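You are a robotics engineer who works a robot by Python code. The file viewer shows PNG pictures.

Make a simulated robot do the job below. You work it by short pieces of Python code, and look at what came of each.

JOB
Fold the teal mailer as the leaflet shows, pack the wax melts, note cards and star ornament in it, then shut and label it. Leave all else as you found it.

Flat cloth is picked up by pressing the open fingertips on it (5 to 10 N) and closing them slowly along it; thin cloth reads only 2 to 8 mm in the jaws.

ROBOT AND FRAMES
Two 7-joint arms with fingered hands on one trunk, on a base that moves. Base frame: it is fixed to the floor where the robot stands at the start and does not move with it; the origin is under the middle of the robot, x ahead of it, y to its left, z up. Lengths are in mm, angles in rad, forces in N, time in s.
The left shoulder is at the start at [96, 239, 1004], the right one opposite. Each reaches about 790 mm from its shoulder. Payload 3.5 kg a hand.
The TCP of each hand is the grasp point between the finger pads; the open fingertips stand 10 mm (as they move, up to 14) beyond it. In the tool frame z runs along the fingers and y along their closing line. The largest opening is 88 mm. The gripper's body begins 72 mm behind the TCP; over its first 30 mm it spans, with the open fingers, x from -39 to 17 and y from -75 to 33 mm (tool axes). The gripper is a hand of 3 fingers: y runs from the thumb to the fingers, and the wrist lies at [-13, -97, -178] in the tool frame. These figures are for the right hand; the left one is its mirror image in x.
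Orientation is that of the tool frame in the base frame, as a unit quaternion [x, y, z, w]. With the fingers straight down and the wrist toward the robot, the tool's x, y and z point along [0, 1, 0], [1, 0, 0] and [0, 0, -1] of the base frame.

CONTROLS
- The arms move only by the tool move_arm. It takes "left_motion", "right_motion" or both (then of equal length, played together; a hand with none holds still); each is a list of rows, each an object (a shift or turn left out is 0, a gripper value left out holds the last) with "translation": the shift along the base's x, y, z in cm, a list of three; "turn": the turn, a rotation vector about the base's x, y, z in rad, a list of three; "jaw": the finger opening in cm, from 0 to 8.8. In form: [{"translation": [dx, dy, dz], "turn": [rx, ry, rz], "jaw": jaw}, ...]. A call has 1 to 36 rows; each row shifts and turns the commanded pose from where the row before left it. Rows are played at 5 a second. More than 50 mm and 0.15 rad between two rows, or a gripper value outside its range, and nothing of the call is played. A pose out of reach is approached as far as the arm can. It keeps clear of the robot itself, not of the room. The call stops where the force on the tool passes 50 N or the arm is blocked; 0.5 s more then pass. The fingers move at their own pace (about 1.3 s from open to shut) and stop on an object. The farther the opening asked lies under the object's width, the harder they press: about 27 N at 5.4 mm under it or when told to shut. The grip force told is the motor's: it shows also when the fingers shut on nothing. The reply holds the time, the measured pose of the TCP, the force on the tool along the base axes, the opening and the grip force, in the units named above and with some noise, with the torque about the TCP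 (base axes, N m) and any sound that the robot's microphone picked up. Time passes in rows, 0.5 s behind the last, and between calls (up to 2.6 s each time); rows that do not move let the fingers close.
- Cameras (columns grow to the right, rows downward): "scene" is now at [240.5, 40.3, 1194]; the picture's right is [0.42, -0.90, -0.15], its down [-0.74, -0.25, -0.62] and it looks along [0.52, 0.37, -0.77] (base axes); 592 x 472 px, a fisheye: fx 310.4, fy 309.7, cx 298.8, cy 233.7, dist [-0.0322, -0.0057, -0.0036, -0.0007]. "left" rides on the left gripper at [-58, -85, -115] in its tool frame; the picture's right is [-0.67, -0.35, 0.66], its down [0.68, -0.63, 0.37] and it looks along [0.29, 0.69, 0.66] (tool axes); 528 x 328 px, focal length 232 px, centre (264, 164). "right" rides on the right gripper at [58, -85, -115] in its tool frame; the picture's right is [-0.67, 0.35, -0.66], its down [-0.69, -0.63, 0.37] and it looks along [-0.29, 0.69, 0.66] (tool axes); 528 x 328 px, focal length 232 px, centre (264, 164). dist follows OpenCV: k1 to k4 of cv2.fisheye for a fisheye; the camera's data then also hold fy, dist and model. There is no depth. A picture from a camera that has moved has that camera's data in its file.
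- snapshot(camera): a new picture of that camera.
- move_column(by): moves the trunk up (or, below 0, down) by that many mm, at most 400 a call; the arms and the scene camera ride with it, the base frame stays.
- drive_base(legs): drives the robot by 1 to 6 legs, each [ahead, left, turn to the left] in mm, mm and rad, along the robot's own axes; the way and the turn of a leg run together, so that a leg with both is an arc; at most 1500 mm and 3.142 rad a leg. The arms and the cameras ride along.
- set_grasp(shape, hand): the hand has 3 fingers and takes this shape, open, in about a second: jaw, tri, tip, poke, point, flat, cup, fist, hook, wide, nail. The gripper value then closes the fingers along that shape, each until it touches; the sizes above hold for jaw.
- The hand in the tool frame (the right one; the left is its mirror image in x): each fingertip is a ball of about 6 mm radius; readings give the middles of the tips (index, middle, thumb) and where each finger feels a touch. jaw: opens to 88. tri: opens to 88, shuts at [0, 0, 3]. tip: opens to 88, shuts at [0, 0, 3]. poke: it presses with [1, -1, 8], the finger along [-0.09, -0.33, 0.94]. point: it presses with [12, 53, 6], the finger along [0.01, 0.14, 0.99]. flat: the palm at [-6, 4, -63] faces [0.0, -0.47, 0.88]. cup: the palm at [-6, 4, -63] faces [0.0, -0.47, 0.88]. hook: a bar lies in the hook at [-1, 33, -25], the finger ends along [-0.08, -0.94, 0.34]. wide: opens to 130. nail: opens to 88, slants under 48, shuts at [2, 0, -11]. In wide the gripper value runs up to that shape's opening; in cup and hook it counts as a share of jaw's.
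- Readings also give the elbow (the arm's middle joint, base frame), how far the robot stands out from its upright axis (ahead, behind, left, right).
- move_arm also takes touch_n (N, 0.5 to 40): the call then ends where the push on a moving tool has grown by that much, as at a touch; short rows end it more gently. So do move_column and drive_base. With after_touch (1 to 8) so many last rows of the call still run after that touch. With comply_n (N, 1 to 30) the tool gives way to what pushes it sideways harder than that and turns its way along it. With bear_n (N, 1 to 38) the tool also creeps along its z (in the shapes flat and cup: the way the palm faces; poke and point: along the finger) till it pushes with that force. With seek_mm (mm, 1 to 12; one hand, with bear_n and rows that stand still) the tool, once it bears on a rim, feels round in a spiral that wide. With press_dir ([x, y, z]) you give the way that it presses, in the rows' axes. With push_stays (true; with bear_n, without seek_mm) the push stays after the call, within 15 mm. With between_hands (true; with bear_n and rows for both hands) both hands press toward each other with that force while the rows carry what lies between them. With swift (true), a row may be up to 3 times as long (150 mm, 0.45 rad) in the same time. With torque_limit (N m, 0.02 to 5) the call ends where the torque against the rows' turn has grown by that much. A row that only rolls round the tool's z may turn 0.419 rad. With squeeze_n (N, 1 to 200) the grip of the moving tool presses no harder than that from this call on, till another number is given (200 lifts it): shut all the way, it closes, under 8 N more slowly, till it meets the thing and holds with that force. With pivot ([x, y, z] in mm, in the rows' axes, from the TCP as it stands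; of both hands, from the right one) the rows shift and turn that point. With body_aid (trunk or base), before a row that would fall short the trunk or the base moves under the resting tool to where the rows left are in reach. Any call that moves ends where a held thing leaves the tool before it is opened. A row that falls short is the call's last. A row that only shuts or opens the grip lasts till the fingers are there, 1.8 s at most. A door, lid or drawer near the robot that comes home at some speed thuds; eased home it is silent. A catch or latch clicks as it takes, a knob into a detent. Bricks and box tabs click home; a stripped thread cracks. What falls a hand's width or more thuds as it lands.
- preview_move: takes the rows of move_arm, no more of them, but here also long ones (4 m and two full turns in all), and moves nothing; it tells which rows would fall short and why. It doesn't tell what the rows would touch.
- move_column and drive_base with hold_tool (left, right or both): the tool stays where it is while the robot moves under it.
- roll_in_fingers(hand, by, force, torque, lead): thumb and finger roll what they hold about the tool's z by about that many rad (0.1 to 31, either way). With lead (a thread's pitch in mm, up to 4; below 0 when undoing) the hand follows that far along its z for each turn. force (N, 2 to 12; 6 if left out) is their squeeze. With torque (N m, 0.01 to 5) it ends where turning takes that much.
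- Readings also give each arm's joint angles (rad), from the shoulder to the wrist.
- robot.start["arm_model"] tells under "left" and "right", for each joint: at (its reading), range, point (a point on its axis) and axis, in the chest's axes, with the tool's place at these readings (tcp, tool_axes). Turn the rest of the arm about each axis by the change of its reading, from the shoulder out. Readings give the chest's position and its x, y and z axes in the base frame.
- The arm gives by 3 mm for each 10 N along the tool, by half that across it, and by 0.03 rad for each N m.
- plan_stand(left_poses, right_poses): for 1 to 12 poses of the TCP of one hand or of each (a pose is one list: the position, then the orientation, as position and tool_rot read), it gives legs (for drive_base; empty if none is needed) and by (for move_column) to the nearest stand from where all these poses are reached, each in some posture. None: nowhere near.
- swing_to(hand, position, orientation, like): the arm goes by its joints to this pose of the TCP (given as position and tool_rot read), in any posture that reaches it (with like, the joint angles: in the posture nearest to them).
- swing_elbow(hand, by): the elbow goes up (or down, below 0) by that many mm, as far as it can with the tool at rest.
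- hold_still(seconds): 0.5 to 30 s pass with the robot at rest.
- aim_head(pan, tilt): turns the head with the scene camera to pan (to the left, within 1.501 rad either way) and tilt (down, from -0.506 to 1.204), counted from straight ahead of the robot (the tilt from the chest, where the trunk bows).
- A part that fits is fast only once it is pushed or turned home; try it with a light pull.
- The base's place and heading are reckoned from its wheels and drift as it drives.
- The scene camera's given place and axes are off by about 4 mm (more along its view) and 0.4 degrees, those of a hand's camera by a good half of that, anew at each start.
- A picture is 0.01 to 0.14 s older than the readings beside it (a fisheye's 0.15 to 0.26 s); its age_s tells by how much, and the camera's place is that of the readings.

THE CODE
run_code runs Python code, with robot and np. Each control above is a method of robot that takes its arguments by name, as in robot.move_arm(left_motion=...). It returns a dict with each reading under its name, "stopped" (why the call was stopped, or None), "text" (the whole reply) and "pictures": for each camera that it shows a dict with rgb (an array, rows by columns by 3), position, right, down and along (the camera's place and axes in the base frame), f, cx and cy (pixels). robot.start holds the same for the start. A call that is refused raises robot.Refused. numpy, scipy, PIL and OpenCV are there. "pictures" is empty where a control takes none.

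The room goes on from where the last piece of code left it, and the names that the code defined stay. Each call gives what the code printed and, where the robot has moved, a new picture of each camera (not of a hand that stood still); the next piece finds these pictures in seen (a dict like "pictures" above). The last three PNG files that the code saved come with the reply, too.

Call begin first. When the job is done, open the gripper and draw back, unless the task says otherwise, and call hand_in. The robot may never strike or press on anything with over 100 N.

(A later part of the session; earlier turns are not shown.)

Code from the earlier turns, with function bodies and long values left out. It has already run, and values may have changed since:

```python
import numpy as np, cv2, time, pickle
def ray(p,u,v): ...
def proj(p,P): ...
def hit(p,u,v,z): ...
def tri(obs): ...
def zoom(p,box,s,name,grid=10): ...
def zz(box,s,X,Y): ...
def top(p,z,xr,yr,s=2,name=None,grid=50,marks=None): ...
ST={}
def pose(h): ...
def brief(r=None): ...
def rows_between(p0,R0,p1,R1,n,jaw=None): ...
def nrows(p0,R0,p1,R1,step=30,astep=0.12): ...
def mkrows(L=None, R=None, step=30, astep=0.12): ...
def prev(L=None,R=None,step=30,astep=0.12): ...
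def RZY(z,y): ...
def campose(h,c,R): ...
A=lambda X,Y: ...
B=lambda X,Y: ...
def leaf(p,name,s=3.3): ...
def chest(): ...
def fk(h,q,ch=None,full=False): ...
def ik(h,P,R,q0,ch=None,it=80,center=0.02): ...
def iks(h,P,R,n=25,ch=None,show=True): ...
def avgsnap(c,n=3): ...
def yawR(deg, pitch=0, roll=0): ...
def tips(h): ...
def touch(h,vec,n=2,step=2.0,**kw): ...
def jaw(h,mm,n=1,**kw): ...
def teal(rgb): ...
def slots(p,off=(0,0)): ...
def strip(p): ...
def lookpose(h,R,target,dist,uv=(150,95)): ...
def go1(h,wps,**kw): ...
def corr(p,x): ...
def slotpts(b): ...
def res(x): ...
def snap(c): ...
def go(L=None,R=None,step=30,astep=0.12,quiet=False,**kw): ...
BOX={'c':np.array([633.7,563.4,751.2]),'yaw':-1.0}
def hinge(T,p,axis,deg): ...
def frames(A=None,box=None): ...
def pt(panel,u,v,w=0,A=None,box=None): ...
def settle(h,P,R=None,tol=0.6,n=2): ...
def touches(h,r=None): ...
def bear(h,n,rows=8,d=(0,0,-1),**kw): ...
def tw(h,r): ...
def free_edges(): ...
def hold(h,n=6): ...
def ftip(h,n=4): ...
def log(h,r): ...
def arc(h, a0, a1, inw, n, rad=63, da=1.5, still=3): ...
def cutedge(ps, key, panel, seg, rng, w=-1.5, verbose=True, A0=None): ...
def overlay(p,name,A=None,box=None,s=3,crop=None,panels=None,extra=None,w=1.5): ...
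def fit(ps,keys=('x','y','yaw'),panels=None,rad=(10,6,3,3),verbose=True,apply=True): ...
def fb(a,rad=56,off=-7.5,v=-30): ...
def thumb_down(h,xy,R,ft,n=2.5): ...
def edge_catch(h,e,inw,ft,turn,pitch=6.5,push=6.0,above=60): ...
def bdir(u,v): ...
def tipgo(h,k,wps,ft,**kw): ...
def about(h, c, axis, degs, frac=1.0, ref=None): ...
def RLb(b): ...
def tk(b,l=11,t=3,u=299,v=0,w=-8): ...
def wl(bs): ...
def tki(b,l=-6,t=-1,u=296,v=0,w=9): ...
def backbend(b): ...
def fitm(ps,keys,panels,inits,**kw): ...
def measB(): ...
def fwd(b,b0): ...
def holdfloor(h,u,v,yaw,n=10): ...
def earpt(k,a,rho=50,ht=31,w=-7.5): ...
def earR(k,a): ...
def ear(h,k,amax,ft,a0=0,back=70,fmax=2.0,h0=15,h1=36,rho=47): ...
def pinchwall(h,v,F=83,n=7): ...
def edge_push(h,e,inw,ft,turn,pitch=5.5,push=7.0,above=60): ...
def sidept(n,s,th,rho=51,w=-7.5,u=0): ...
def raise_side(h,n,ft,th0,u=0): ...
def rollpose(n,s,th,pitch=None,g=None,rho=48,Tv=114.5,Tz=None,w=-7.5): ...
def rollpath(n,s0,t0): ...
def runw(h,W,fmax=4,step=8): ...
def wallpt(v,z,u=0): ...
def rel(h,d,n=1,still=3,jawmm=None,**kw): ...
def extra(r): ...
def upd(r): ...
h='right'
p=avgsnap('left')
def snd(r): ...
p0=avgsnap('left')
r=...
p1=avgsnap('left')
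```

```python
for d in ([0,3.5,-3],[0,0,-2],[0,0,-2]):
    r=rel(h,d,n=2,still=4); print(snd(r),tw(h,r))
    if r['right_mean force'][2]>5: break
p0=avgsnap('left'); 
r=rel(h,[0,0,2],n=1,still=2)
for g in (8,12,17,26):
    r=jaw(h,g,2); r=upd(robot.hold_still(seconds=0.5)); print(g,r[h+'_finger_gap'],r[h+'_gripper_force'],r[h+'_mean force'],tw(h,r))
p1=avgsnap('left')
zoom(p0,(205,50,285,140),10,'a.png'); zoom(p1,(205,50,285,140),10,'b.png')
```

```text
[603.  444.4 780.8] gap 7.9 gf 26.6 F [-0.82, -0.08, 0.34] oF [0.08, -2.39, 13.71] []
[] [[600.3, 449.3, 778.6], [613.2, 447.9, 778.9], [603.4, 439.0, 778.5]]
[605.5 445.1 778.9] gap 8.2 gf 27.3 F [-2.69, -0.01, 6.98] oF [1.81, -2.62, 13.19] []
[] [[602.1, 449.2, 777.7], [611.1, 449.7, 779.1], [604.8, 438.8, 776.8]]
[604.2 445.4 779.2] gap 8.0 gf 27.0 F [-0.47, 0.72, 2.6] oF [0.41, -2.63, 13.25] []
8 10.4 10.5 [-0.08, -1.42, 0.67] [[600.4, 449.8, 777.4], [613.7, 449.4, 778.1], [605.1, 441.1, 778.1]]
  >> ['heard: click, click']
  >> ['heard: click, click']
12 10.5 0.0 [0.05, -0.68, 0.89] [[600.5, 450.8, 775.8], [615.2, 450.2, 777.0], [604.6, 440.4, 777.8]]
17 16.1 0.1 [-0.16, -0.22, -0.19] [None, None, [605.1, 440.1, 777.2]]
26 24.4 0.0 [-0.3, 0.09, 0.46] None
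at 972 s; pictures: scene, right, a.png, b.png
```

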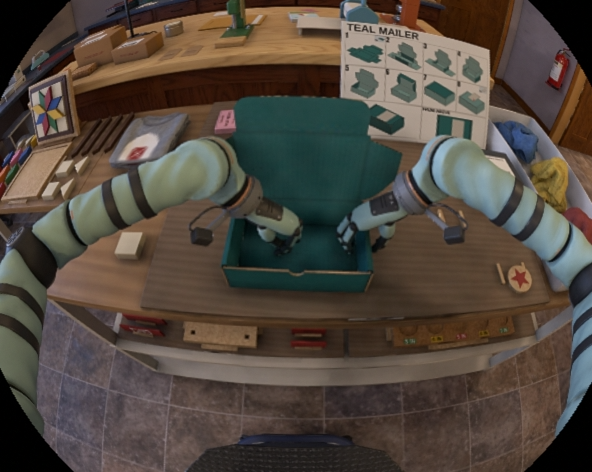

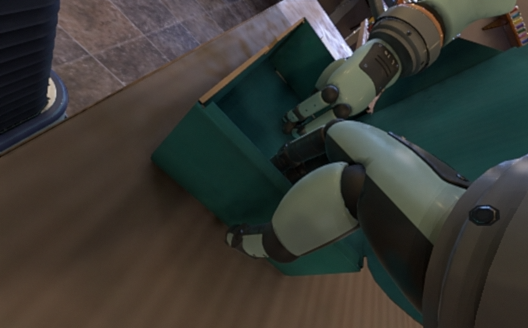

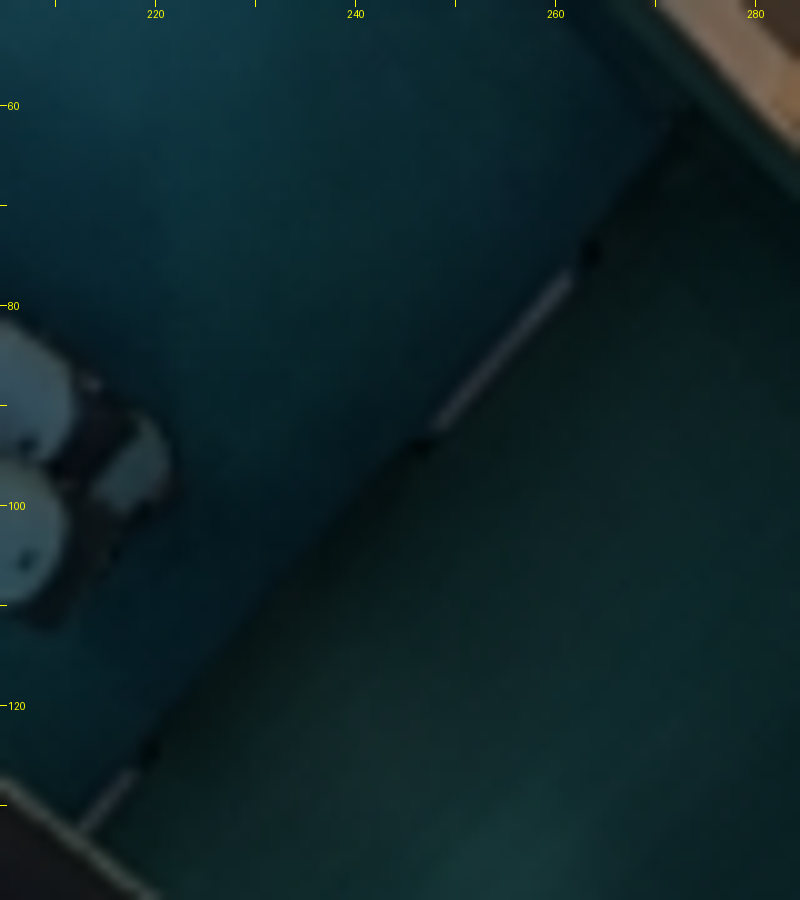

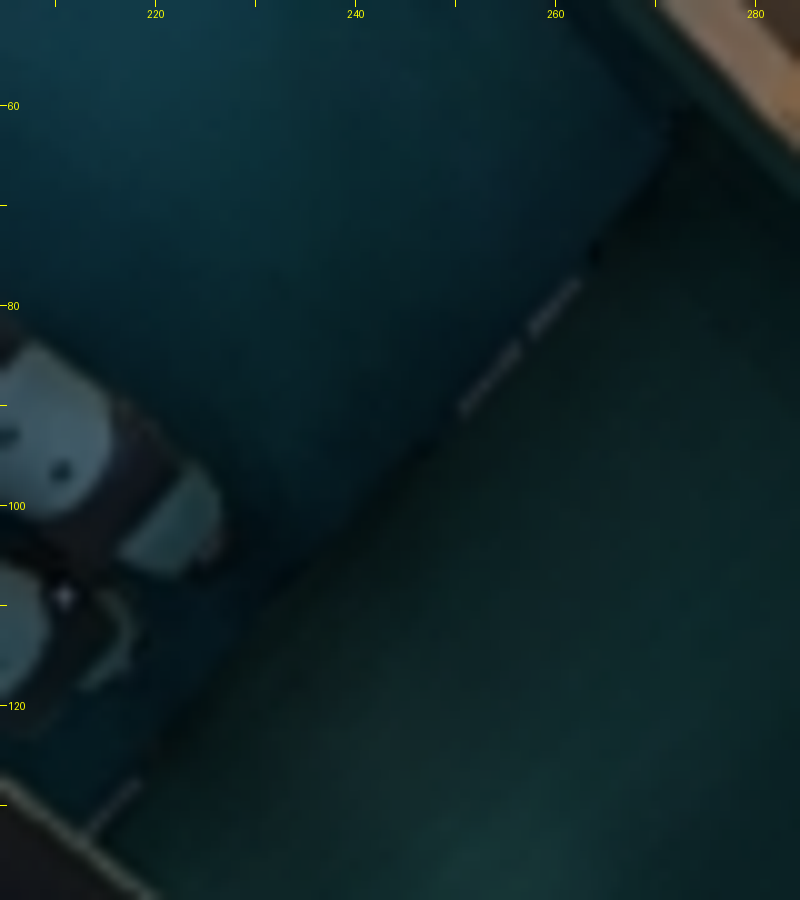

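```python
pr,Rr=pose('right'); pl,Rl=pose('left')
go(L=[(pl+[0,0,15],Rl)],R=[(pr+[0,0,75],Rr)],quiet=True)
go(R=[(np.array([600,370,880.]),Rr,0)],quiet=True)
# left hand looks at right tabs from near
tgt=pt('floor',0,-60); tgt[2]=772
go1('left',[(tgt,yawR(BOX['yaw']-90))],quiet=True); upd(robot.hold_still(seconds=0.5))
pA=avgsnap('left',4)
uv=proj(pA,pt('floor',-32,-99,1.5)).round().astype(int); print(uv)
def bright(p,g=2.2):
    q=dict(p); q['rgb']=np.clip(p['rgb'].astype(float)*g,0,255).astype(np.uint8); return q
zoom(bright(pA),(uv[0]-40,uv[1]-40,uv[0]+40,uv[1]+40),10,'a.png')
go1('left',[(np.r_[tgt[:2]+[0,40],860],yawR(BOX['yaw']-90)),(np.array([606,720,880.]),yawR(BOX['yaw']-90))],quiet=True)
tgt=pt('floor',0,60); tgt[2]=772
go1('right',[(np.r_[tgt[:2]-[0,40],870],yawR(BOX['yaw']+90)),(tgt,yawR(BOX['yaw']+90))],quiet=True); upd(robot.hold_still(seconds=0.5))
pB=avgsnap('right',4)
uv=proj(pB,pt('floor',-32,99,1.5)).round().astype(int); print(uv)
zoom(bright(pB),(uv[0]-40,uv[1]-40,uv[0]+40,uv[1]+40),10,'b.png')
```

```text
[297 149]
[223 150]
at 985 s; pictures: scene, right, left, a.png, b.png
```

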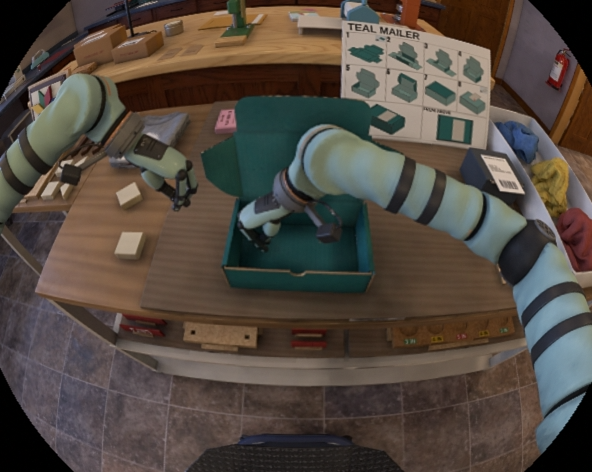

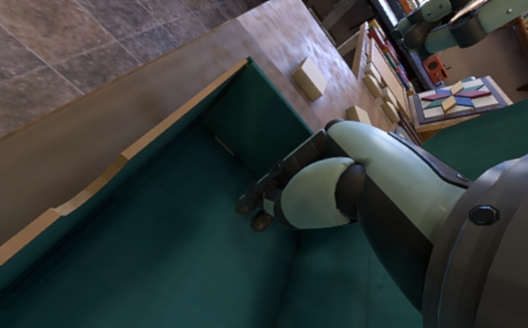

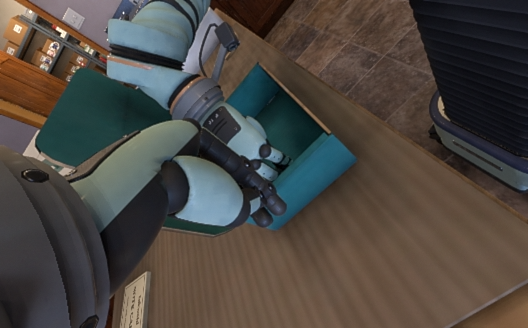

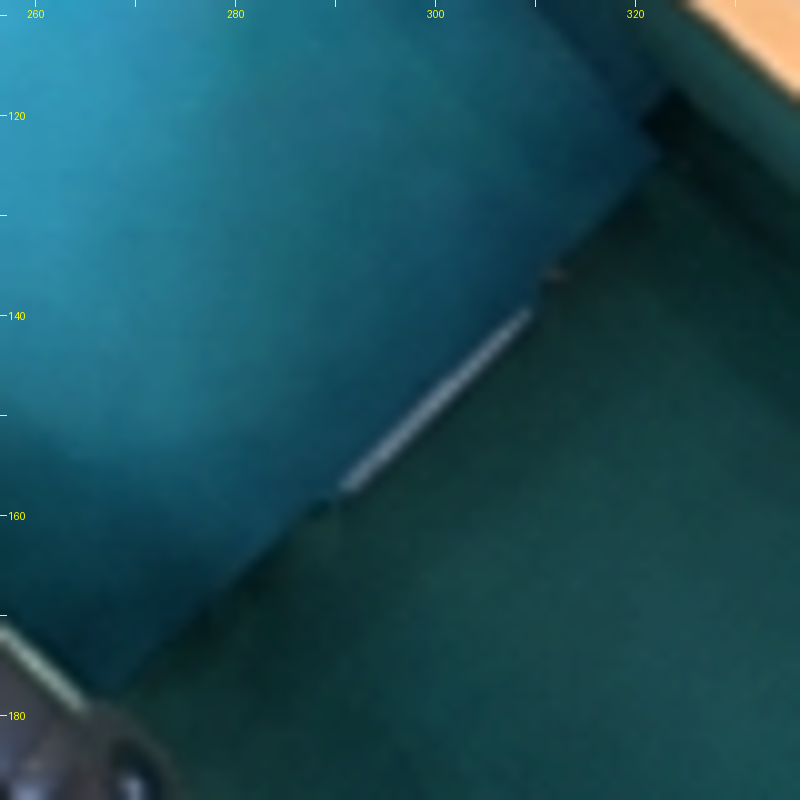

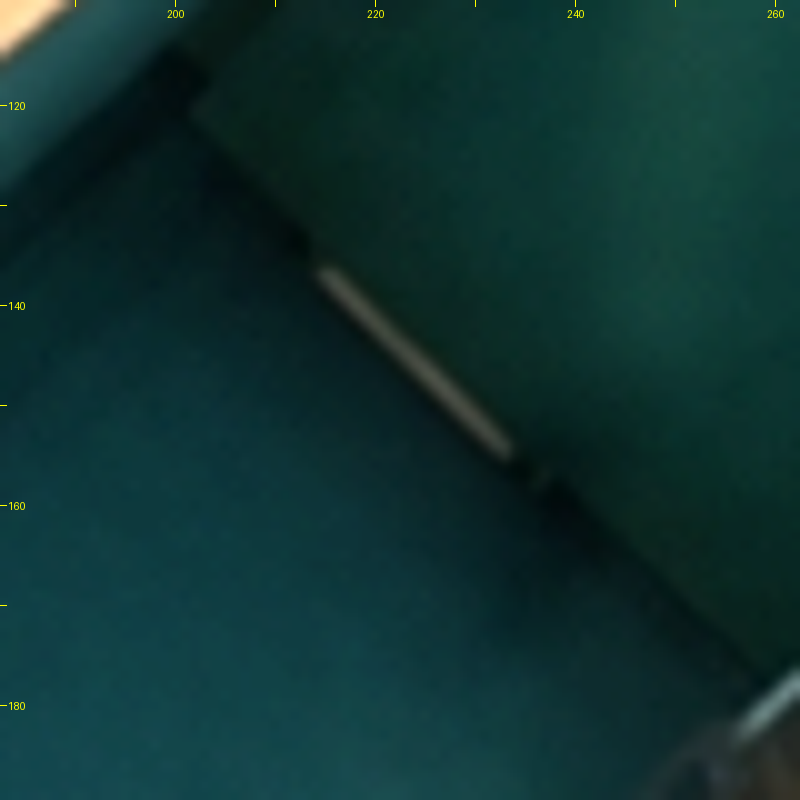

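```python
hp=pt('floor',0,-32); Rr=yawR(BOX['yaw']+88)
go1('right',[([hp[0],hp[1],776],Rr)],quiet=True); hold('right',14)
h='left'; Rw=yawR(BOX['yaw']-90); jaw(h,30,3)
g=wallpt(104,778)
go1(h,[(g+[0,0,80],Rw),(g,Rw)],quiet=True); settle(h,g,Rw,n=1)
p0=avgsnap('right')
r=jaw(h,0,3,squeeze_n=12); r=upd(robot.hold_still(seconds=0.5)); print(pose(h)[0],r[h+'_finger_gap'],r[h+'_mean force'],tw(h,r))
p1=avgsnap('right')
zoom(bright(p0),(240,55,320,145),10,'a.png'); zoom(bright(p1),(240,55,320,145),10,'b.png')
```

```text
>> ['heard: click, click']
hold [607.2 514.7 759.8] [0.74, 1.28, 13.41] [[603.9, 512.1, 755.7], None, None] [5.5, -5.5, 0.8]
  >> ['heard: click, click']
  >> ['heard: click, click', 'stops so far: 1, the hardest at 55 N', 'stopped in row 6 (left hand): the force on the tool passed its limit at 55 N (the readings are from after the stop); the commanded pose is now the measured one']
t=1001.9 stop=stopped in row 6 (left hand): the force on the tool passed its limit at 55 N (the readings are from after the stop); the commanded pose is now the measured one
 L p=[611.8 646.1 816.5] z=[ 0.01 -0.01 -1.  ] y=[-0.03 -1.    0.01] F=[-3.3  2.1 22.8] gap=11.1 gf=0.1
 R p=[608.  513.5 759.6] z=[ 0.  0. -1.] y=[0.07 1.   0.  ] F=[ 1.5 -1.6  5. ] gap=0.0 gf=27.4
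  | left_touch: [[-5.6, -1.1, -2.1], -, -]
  | right_touch: [[5.7, -1.5, 0.5], -, -]
  | left joints allow a turn about the tool's z of: [1.047, -2.269]
  | heard: click, click
  | stops so far: 1, the hardest at 55 N
  | stopped in row 6 (left hand): the force on the tool passed its limit at 55 N (the readings are from after the stop); the commanded pose is now the measured one
  >> ['stops so far: 1, the hardest at 55 N']
  >> ['stops so far: 2, the hardest at 55 N', 'stopped in row 2 (left hand): the force on the tool passed its limit at 54 N (the readings are from after the stop); the commanded pose is now the measured one']
t=1003.5 stop=stopped in row 2 (left hand): the force on the tool passed its limit at 54 N (the readings are from after the stop); the commanded pose is now the measured one
 L p=[616.1 646.5 814.5] z=[ 0.   -0.01 -1.  ] y=[-0.03 -1.    0.01] F=[ 0.1 -1.   1.5] gap=11.0 gf=0.0
 R p=[609.2 514.5 757.8] z=[-0.  0. -1.] y=[0.07 1.   0.  ] F=[-4.3 -0.4 11.1] gap=0.0 gf=27.0
  | right_touch: [[2.9, -2.7, 2.6], -, -]
  | left joints allow a turn about the tool's z of: [1.047, -2.269]
  | stops so far: 2, the hardest at 55 N
  | stopped in row 2 (left hand): the force on the tool passed its limit at 54 N (the readings are from after the stop); the commanded pose is now the measured one
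  >> ['stops so far: 2, the hardest at 55 N']
  >> ['stops so far: 2, the hardest at 55 N']
[615.7 643.8 815. ] 0.9 [1.58, -3.15, 11.21] [None, [622.0, 642.6, 817.0], None]
at 1006 s; hardest force stop 55 N; pictures: scene, right, left, a.png, b.png
```

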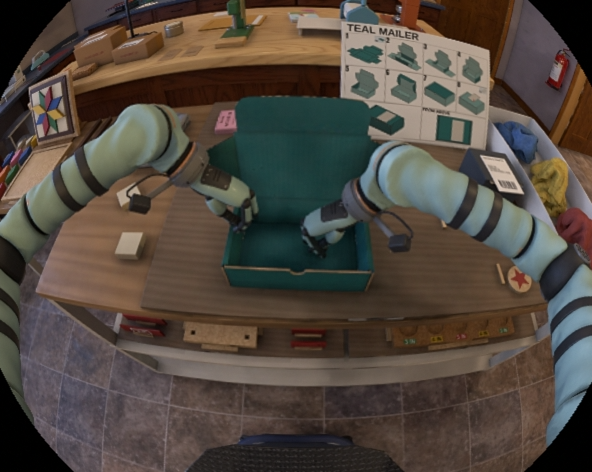

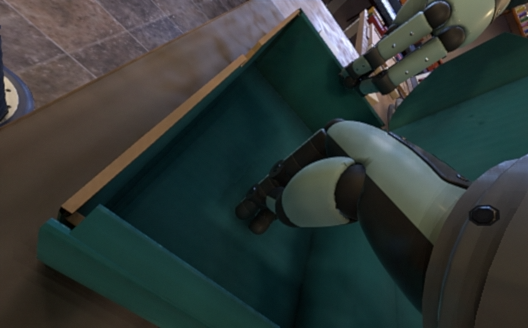

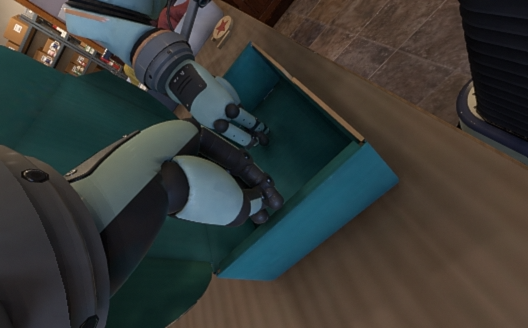

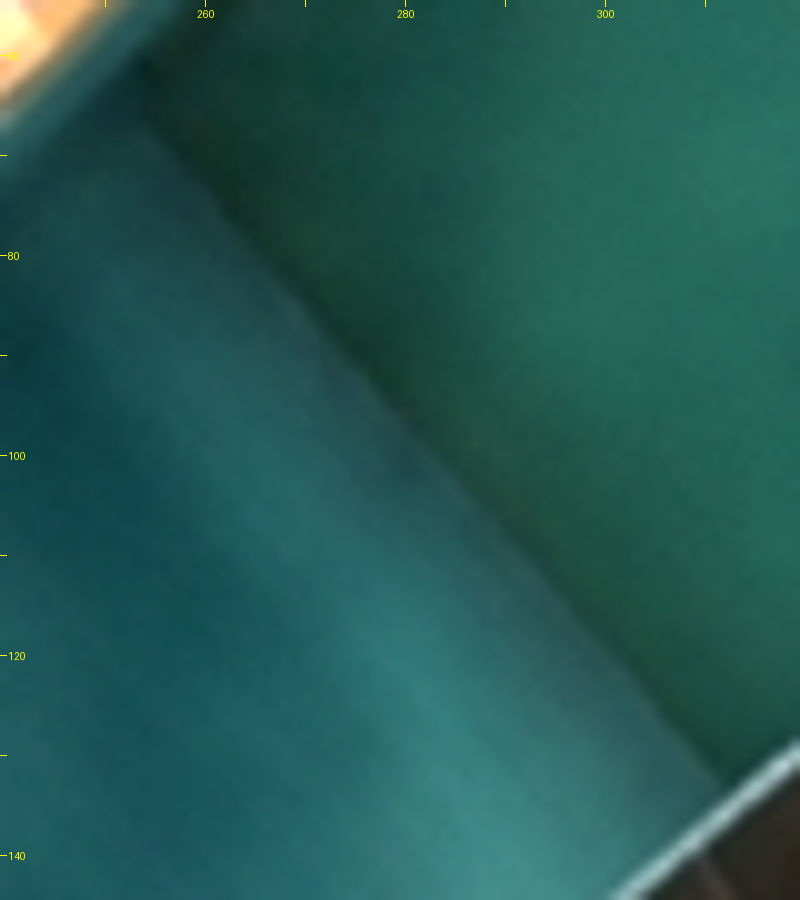

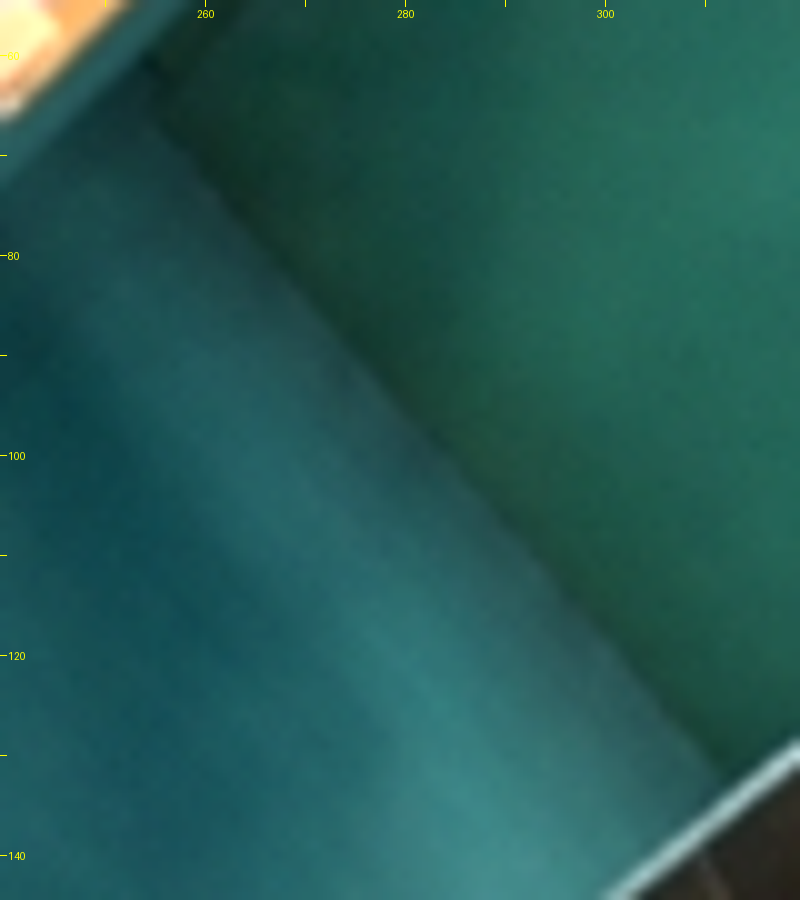

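```python
r=rel('left',[0,0,30],n=3,still=2); print(snd(r))
p1=avgsnap('right'); zoom(bright(p1),(240,55,320,145),10,'b.png')
p2=avgsnap('left'); zoom(bright(p2),(230,60,310,140),10,'a.png')
```

```text
>> ['stops so far: 2, the hardest at 55 N']
[616.5 645.3 841.5] gap 0.2 gf 11.8 F [-0.02, -0.09, 0.25] oF [0.01, 0.9, 5.08] []
[]
at 1011 s; pictures: scene, left, b.png, a.png
```

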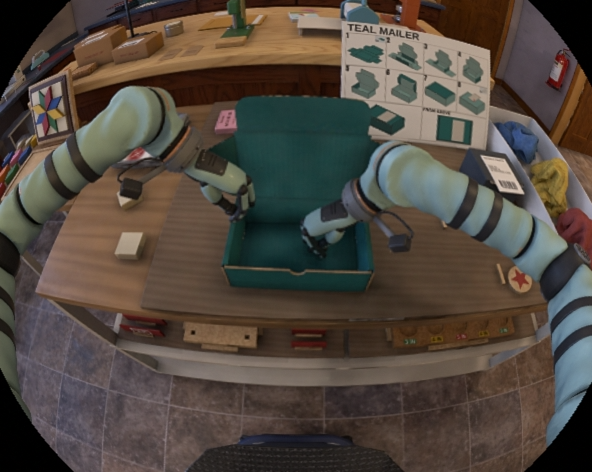

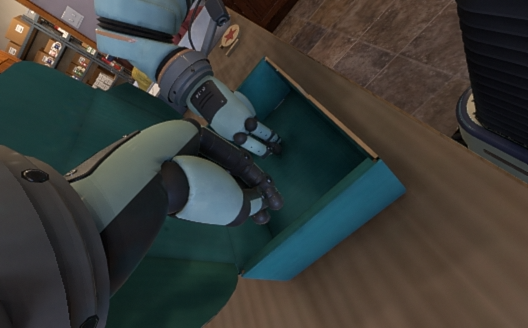

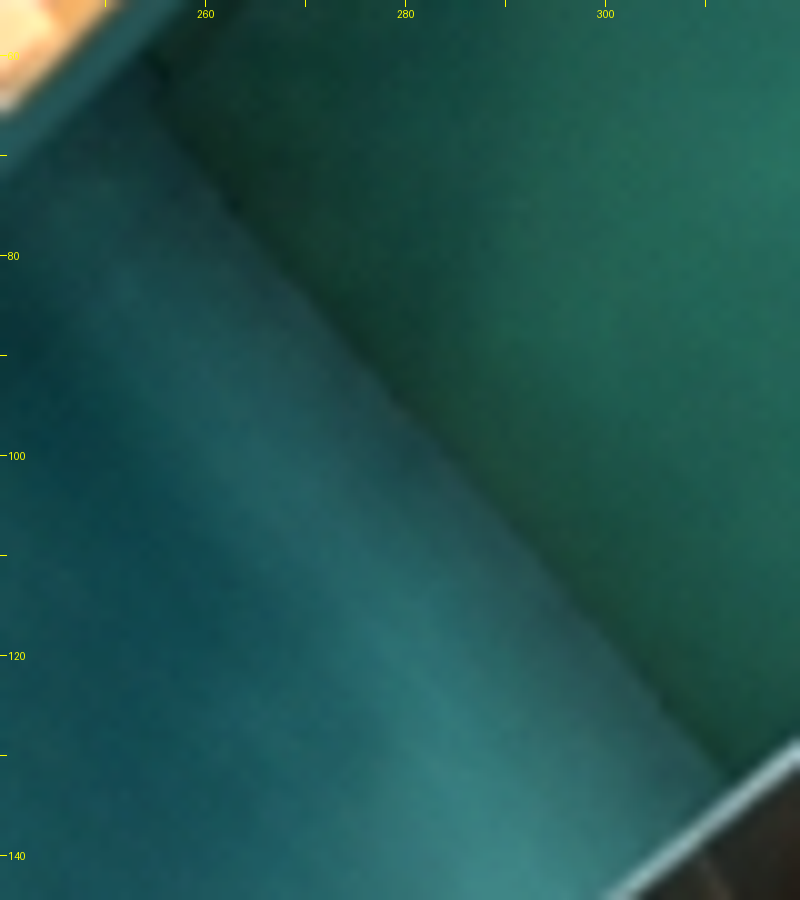

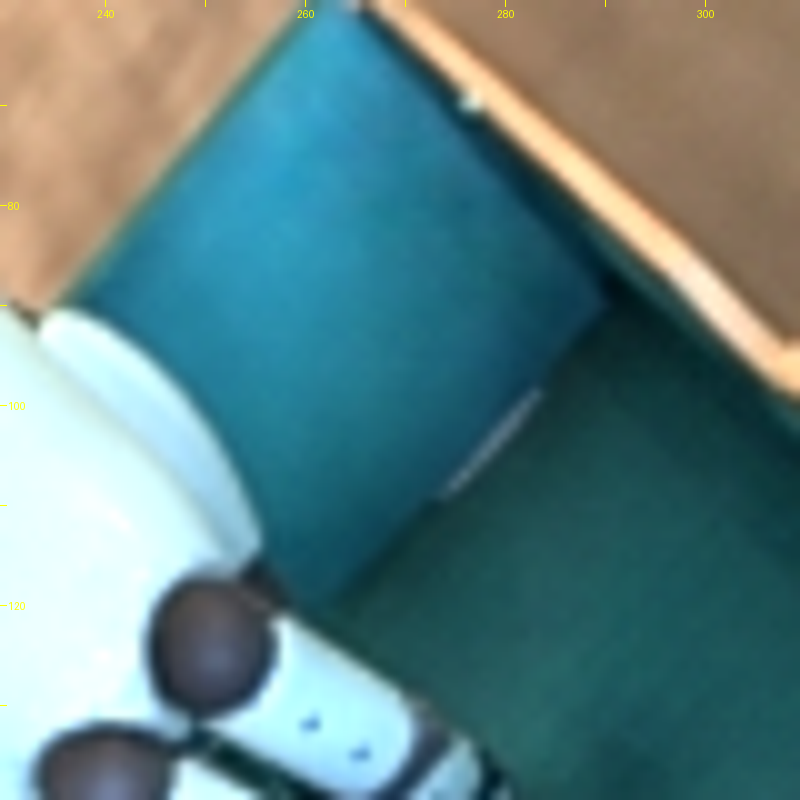

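```python
_extra=extra
def extra(r): return [l for l in _extra(r) if not l.startswith('stops so far')]
def via(h,wps,**kw):
    # stop at each waypoint
    for w in wps:
        r=go1(h,[w],quiet=True,**kw)
        if r['bad']: return r
    return r
def down(h,z,n=3,step=4):
    p=pose(h)[0]; k=min(36,max(3,int(np.ceil(abs(p[2]-z)/step))))
    r=upd(robot.move_arm(**{h+'_motion':[{'translation':[0,0,(z-p[2])/k/10]}]*k},touch_n=n)); return r
h='left'; jaw(h,36,3); g=wallpt(103,835); via(h,[(g,Rw)]); settle(h,g,Rw,n=1); print(pose(h)[0],ST['left_finger_gap'])
r=down(h,764); print(pose(h)[0],r['stopped'])
if not r['stopped']:
    r=jaw(h,0,3,squeeze_n=3); r=upd(robot.hold_still(seconds=1.5)); print(pose(h)[0],r[h+'_finger_gap'],r[h+'_gripper_force'],r[h+'_mean force'],tw(h,r))
    p1=avgsnap('right'); zoom(bright(p1),(240,55,320,145),10,'b.png')
    r=jaw(h,30,3); r=upd(robot.hold_still(seconds=0.5))
    p1=avgsnap('right'); zoom(bright(p1),(240,55,320,145),10,'c.png')
```

```text
[613.9 649.5 835.6] 15.4
[612.6 648.8 816.5] stopped in row 6 (left hand): the force on the tool changed by as much as was asked; the commanded pose now lies on the row's line, as far along as the tool got
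at 1023 s; pictures: scene, left
```

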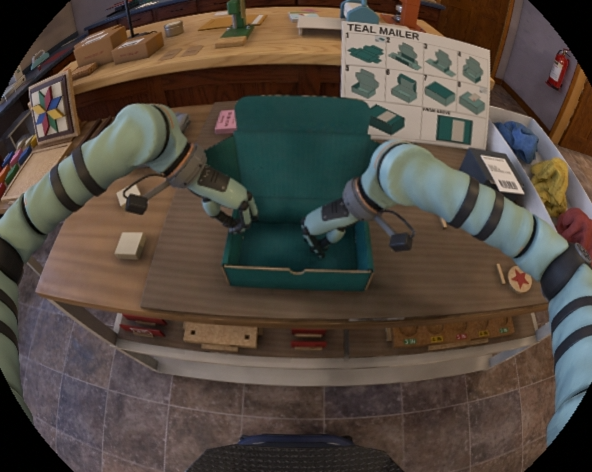

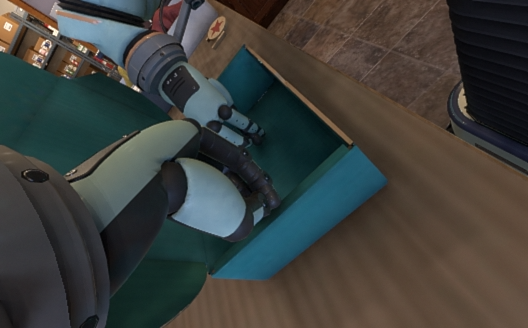

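```python
r=rel('left',[0,0,45],n=3,still=2); print(r['left_fingertips'],r['left_gripper_force'],r.get('left_touch'))
p=avgsnap('scene'); zoom(p,(190,150,290,250),8,'a.png')
r=jaw('left',70,4); r=upd(robot.hold_still(seconds=1)); print(r['left_finger_gap'],r['left_fingertips'],r['left_gripper_force'])
```

```text
[612.5 649.3 862.6] gap 15.4 gf 0.0 F [0.35, 0.0, 0.03] oF [0.23, -1.1, 3.77] []
[[-5.2, -0.8, -5.2], [8.2, 0.1, -7.5], [0.7, 5.8, -6.4]] 0.0 None
14.1 [[-5.1, 1.2, -3.4], [9.5, 1.1, -6.3], [0.4, 7.2, -5.2]] 0.1
at 1034 s; pictures: scene, left, a.png
```

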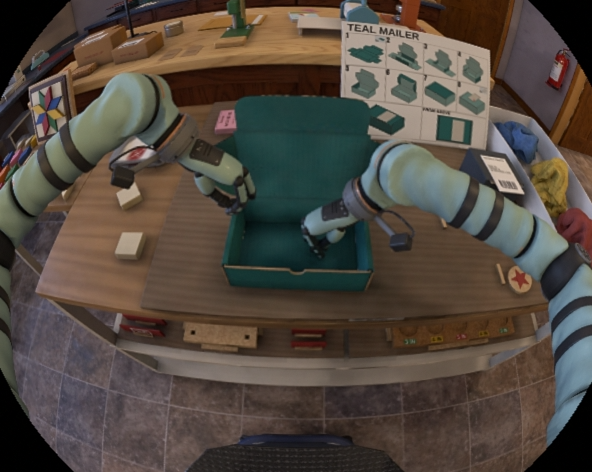

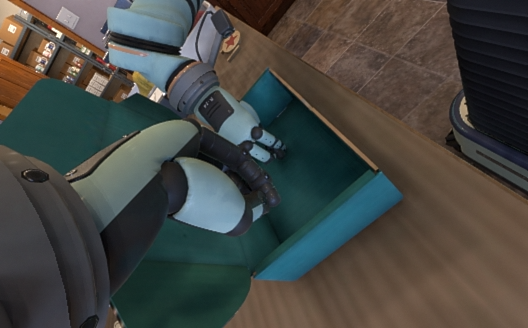

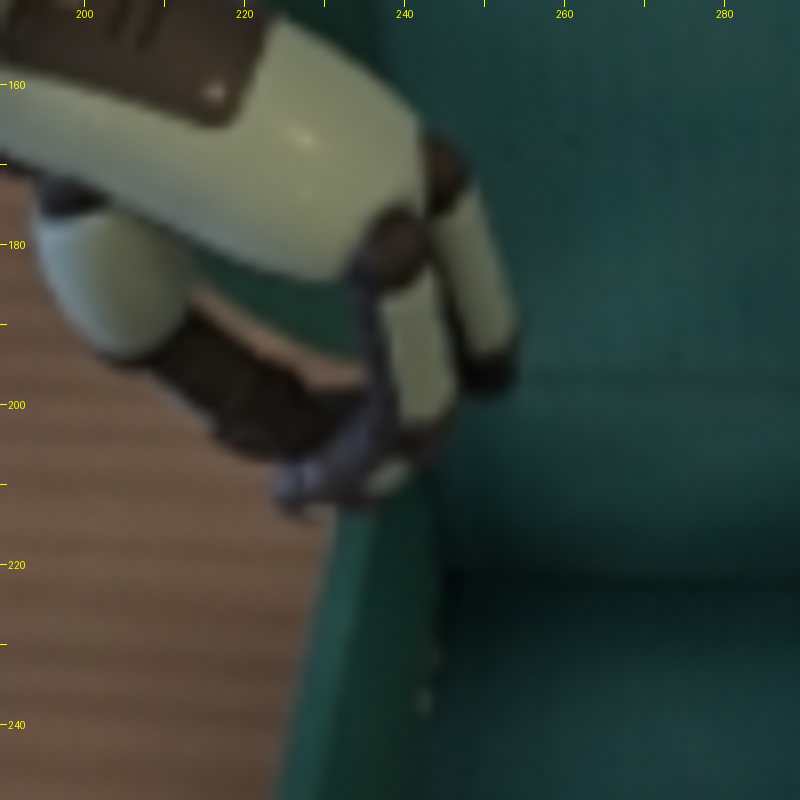

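```python
via('left',[(np.array([600,700,900.]),Rw)])
for shp in ('flat','hook','point','fist','wide'):
    r=upd(robot.set_grasp(shape=shp,hand='left')); r=upd(robot.hold_still(seconds=1)); print(shp,r['left_finger_gap'],r['left_fingertips'])
    f=np.array(r['left_fingertips'])
    if np.linalg.norm(f[0]-f[2])>35: break
```

```text
flat 0.1 [[-9.8, 78.6, -17.7], [8.3, 89.1, -16.1], [-32.7, 48.0, -38.7]]
at 1039 s; pictures: scene, left
```

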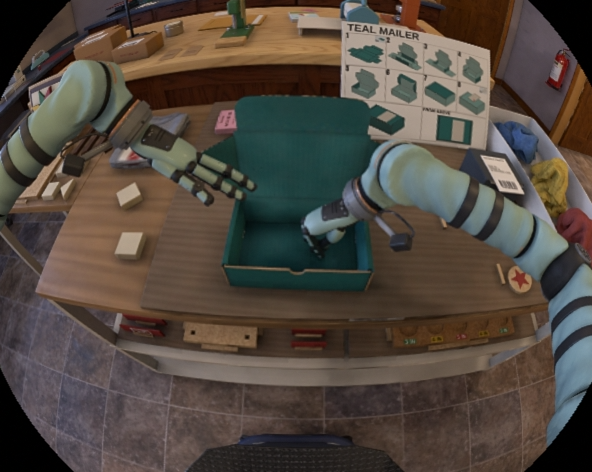

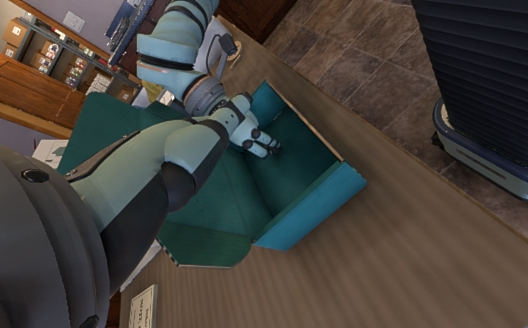

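```python
h='left'; r=upd(robot.set_grasp(shape='jaw',hand=h)); r=jaw(h,36,3); r=upd(robot.hold_still(seconds=0.5)); print(r['left_finger_gap'],r['left_fingertips'])
assert r['left_finger_gap']>32
g=wallpt(103,835); via(h,[(g+[0,0,30],Rw),(g,Rw)]); settle(h,g,Rw,n=1)
r=down(h,764); print(pose(h)[0],r['stopped'])
if not r['stopped']:
    r=jaw(h,3,3,squeeze_n=3); r=upd(robot.hold_still(seconds=2)); print(pose(h)[0],r[h+'_finger_gap'],r[h+'_gripper_force'],r[h+'_mean force'],tw(h,r))
    p1=avgsnap('right'); zoom(bright(p1),(240,55,320,145),10,'b.png')
    r=jaw(h,30,3); r=upd(robot.hold_still(seconds=0.5))
    p1=avgsnap('right'); zoom(bright(p1),(240,55,320,145),10,'c.png')
```

```text
35.4 [[-4.9, 23.0, 2.2], [8.5, 22.8, 2.6], [0.4, -24.7, 3.7]]
[612.4 650.9 763.8] None
[614.1 650.6 763.8] 8.5 2.4 [-0.04, 2.72, 0.01] [[609.0, 649.8, 760.2], None, [614.1, 658.1, 761.4]]
at 1059 s; pictures: scene, left, b.png, c.png
```

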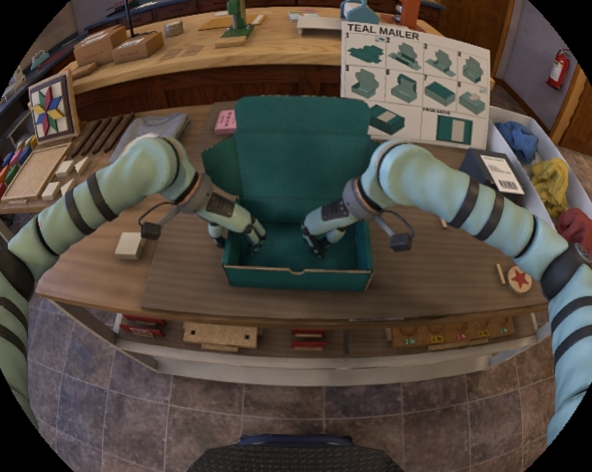

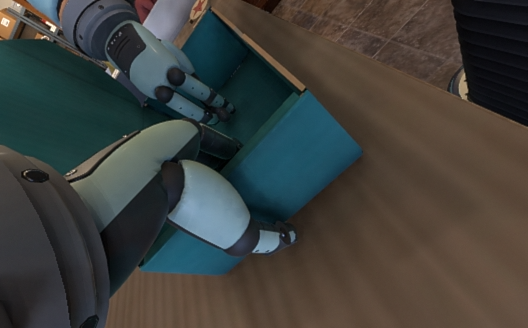

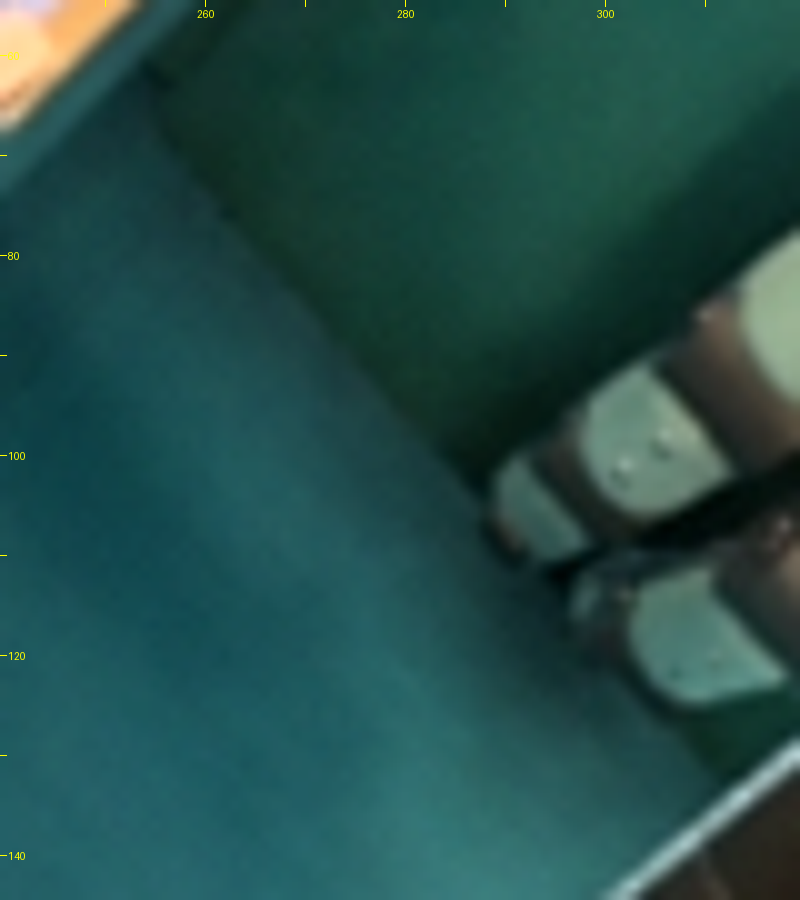

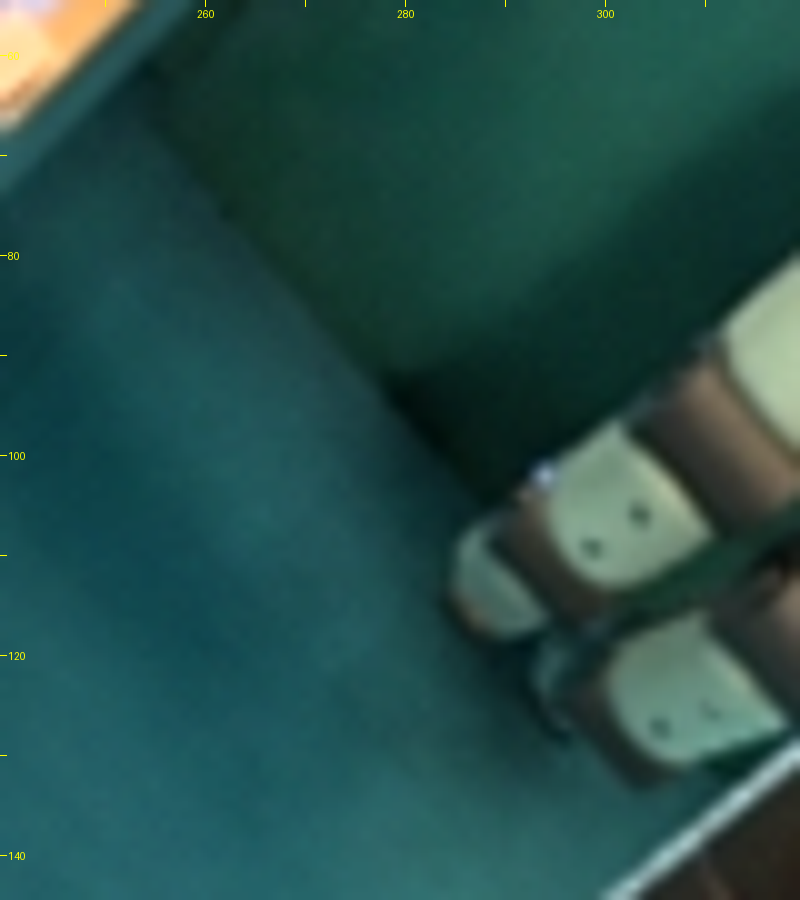

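```python
pl,Rl=pose('left'); pr,Rr=pose('right')
go(L=[(pl+[0,0,90],Rl)],R=[(pr+[0,0,100],Rr)],quiet=True)
Rp=yawR(BOX['yaw']+90)
via('right',[(np.array([606,400,880.]),Rp)])
r=upd(robot.set_grasp(shape='flat',hand='right')); r=upd(robot.hold_still(seconds=0.5)); print(r['right_fingertips'])
r=upd(robot.set_grasp(shape='poke',hand='right')); ftp=ftip('right',2); print(ftp)
t=pt('floor',0,20); via('left',[(np.r_[t[:2],860],Rw),(np.r_[t[:2],785],Rw)])
p0=avgsnap('left'); uv=proj(p0,pt('floor',-32,-99,1.5)).round().astype(int); bx=(uv[0]-40,uv[1]-40,uv[0]+40,uv[1]+40); zoom(bright(p0),bx,10,'a.png')
g=np.array([609,446.5,840.]); tipgo('right',0,[(g,Rp)],ftp,quiet=True); settle('right',g-Rp.apply(ftp[0]),Rp,n=1)
r=down('right',800,n=3,step=2); log('right',r)
p=avgsnap('scene'); zoom(p,(320,170,420,300),7,'b.png')
```

```text
[[10.4, 79.0, -18.1], [-8.9, 88.0, -14.5], [33.9, 47.1, -38.5]]
[[  2.25   0.9    3.3 ]
 [ -8.5   -2.7  -40.1 ]
 [  4.6   -2.1  -34.1 ]]
[611.3 445.9 824.8] F None tw None tl None tip [5.0, -3.6, -34.2] oF None
at 1075 s; pictures: scene, right, left, a.png, b.png
```

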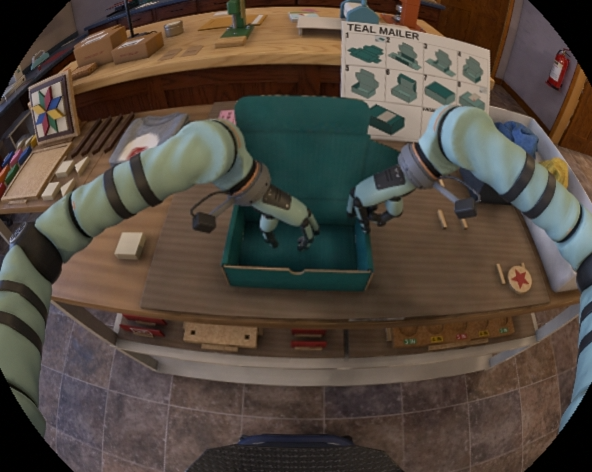

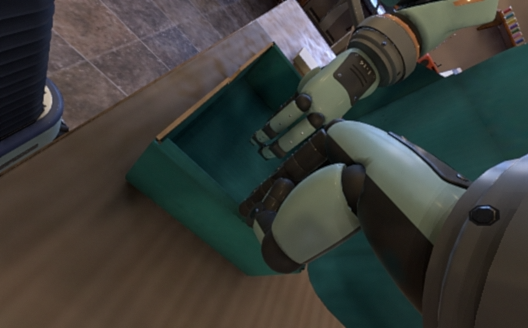

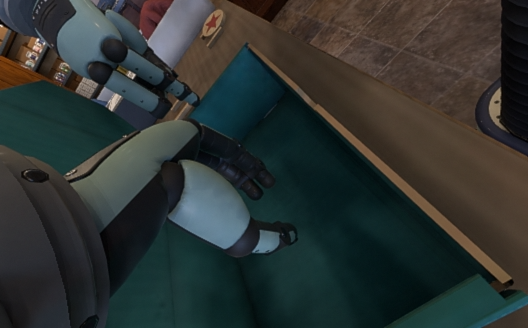

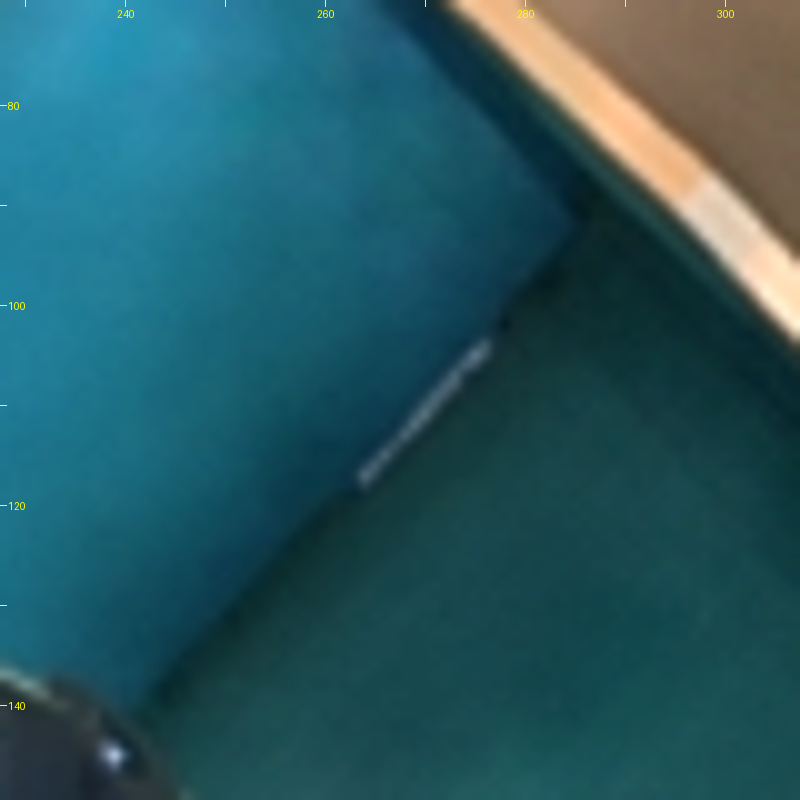

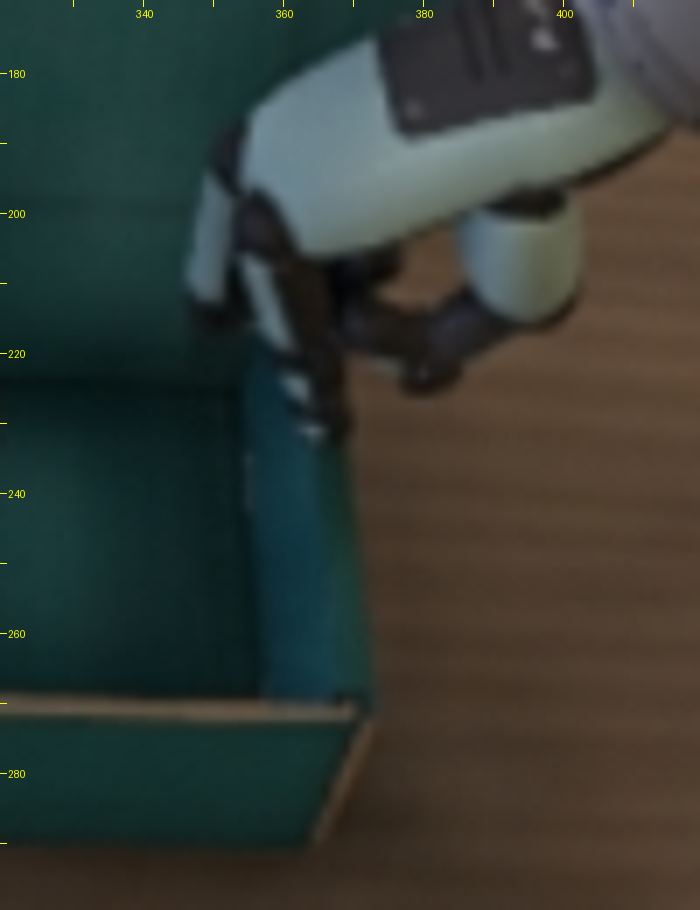

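```python
r=bear('right',10,12); log('right',r)
p1=avgsnap('left'); zoom(bright(p1),bx,10,'a.png')
r=rel('right',[0,0,25],n=5,still=3)
p1=avgsnap('left'); zoom(bright(p1),bx,10,'b.png')
```

```text
[611.8 445.5 823. ] F [0.51, 0.88, 9.62] tw [[610.6, 446.4, 816.3], None, None] tl [[1.2, 0.8, 6.7], None, None] tip [4.8, -2.0, -33.2] oF [-0.03, -0.03, -0.07]
[611.9 444.5 844.3] gap 0.0 gf 0.1 F [0.0, 0.04, 0.5] oF [0.28, 0.11, 0.15] []
at 1079 s; pictures: scene, right, a.png, b.png
```

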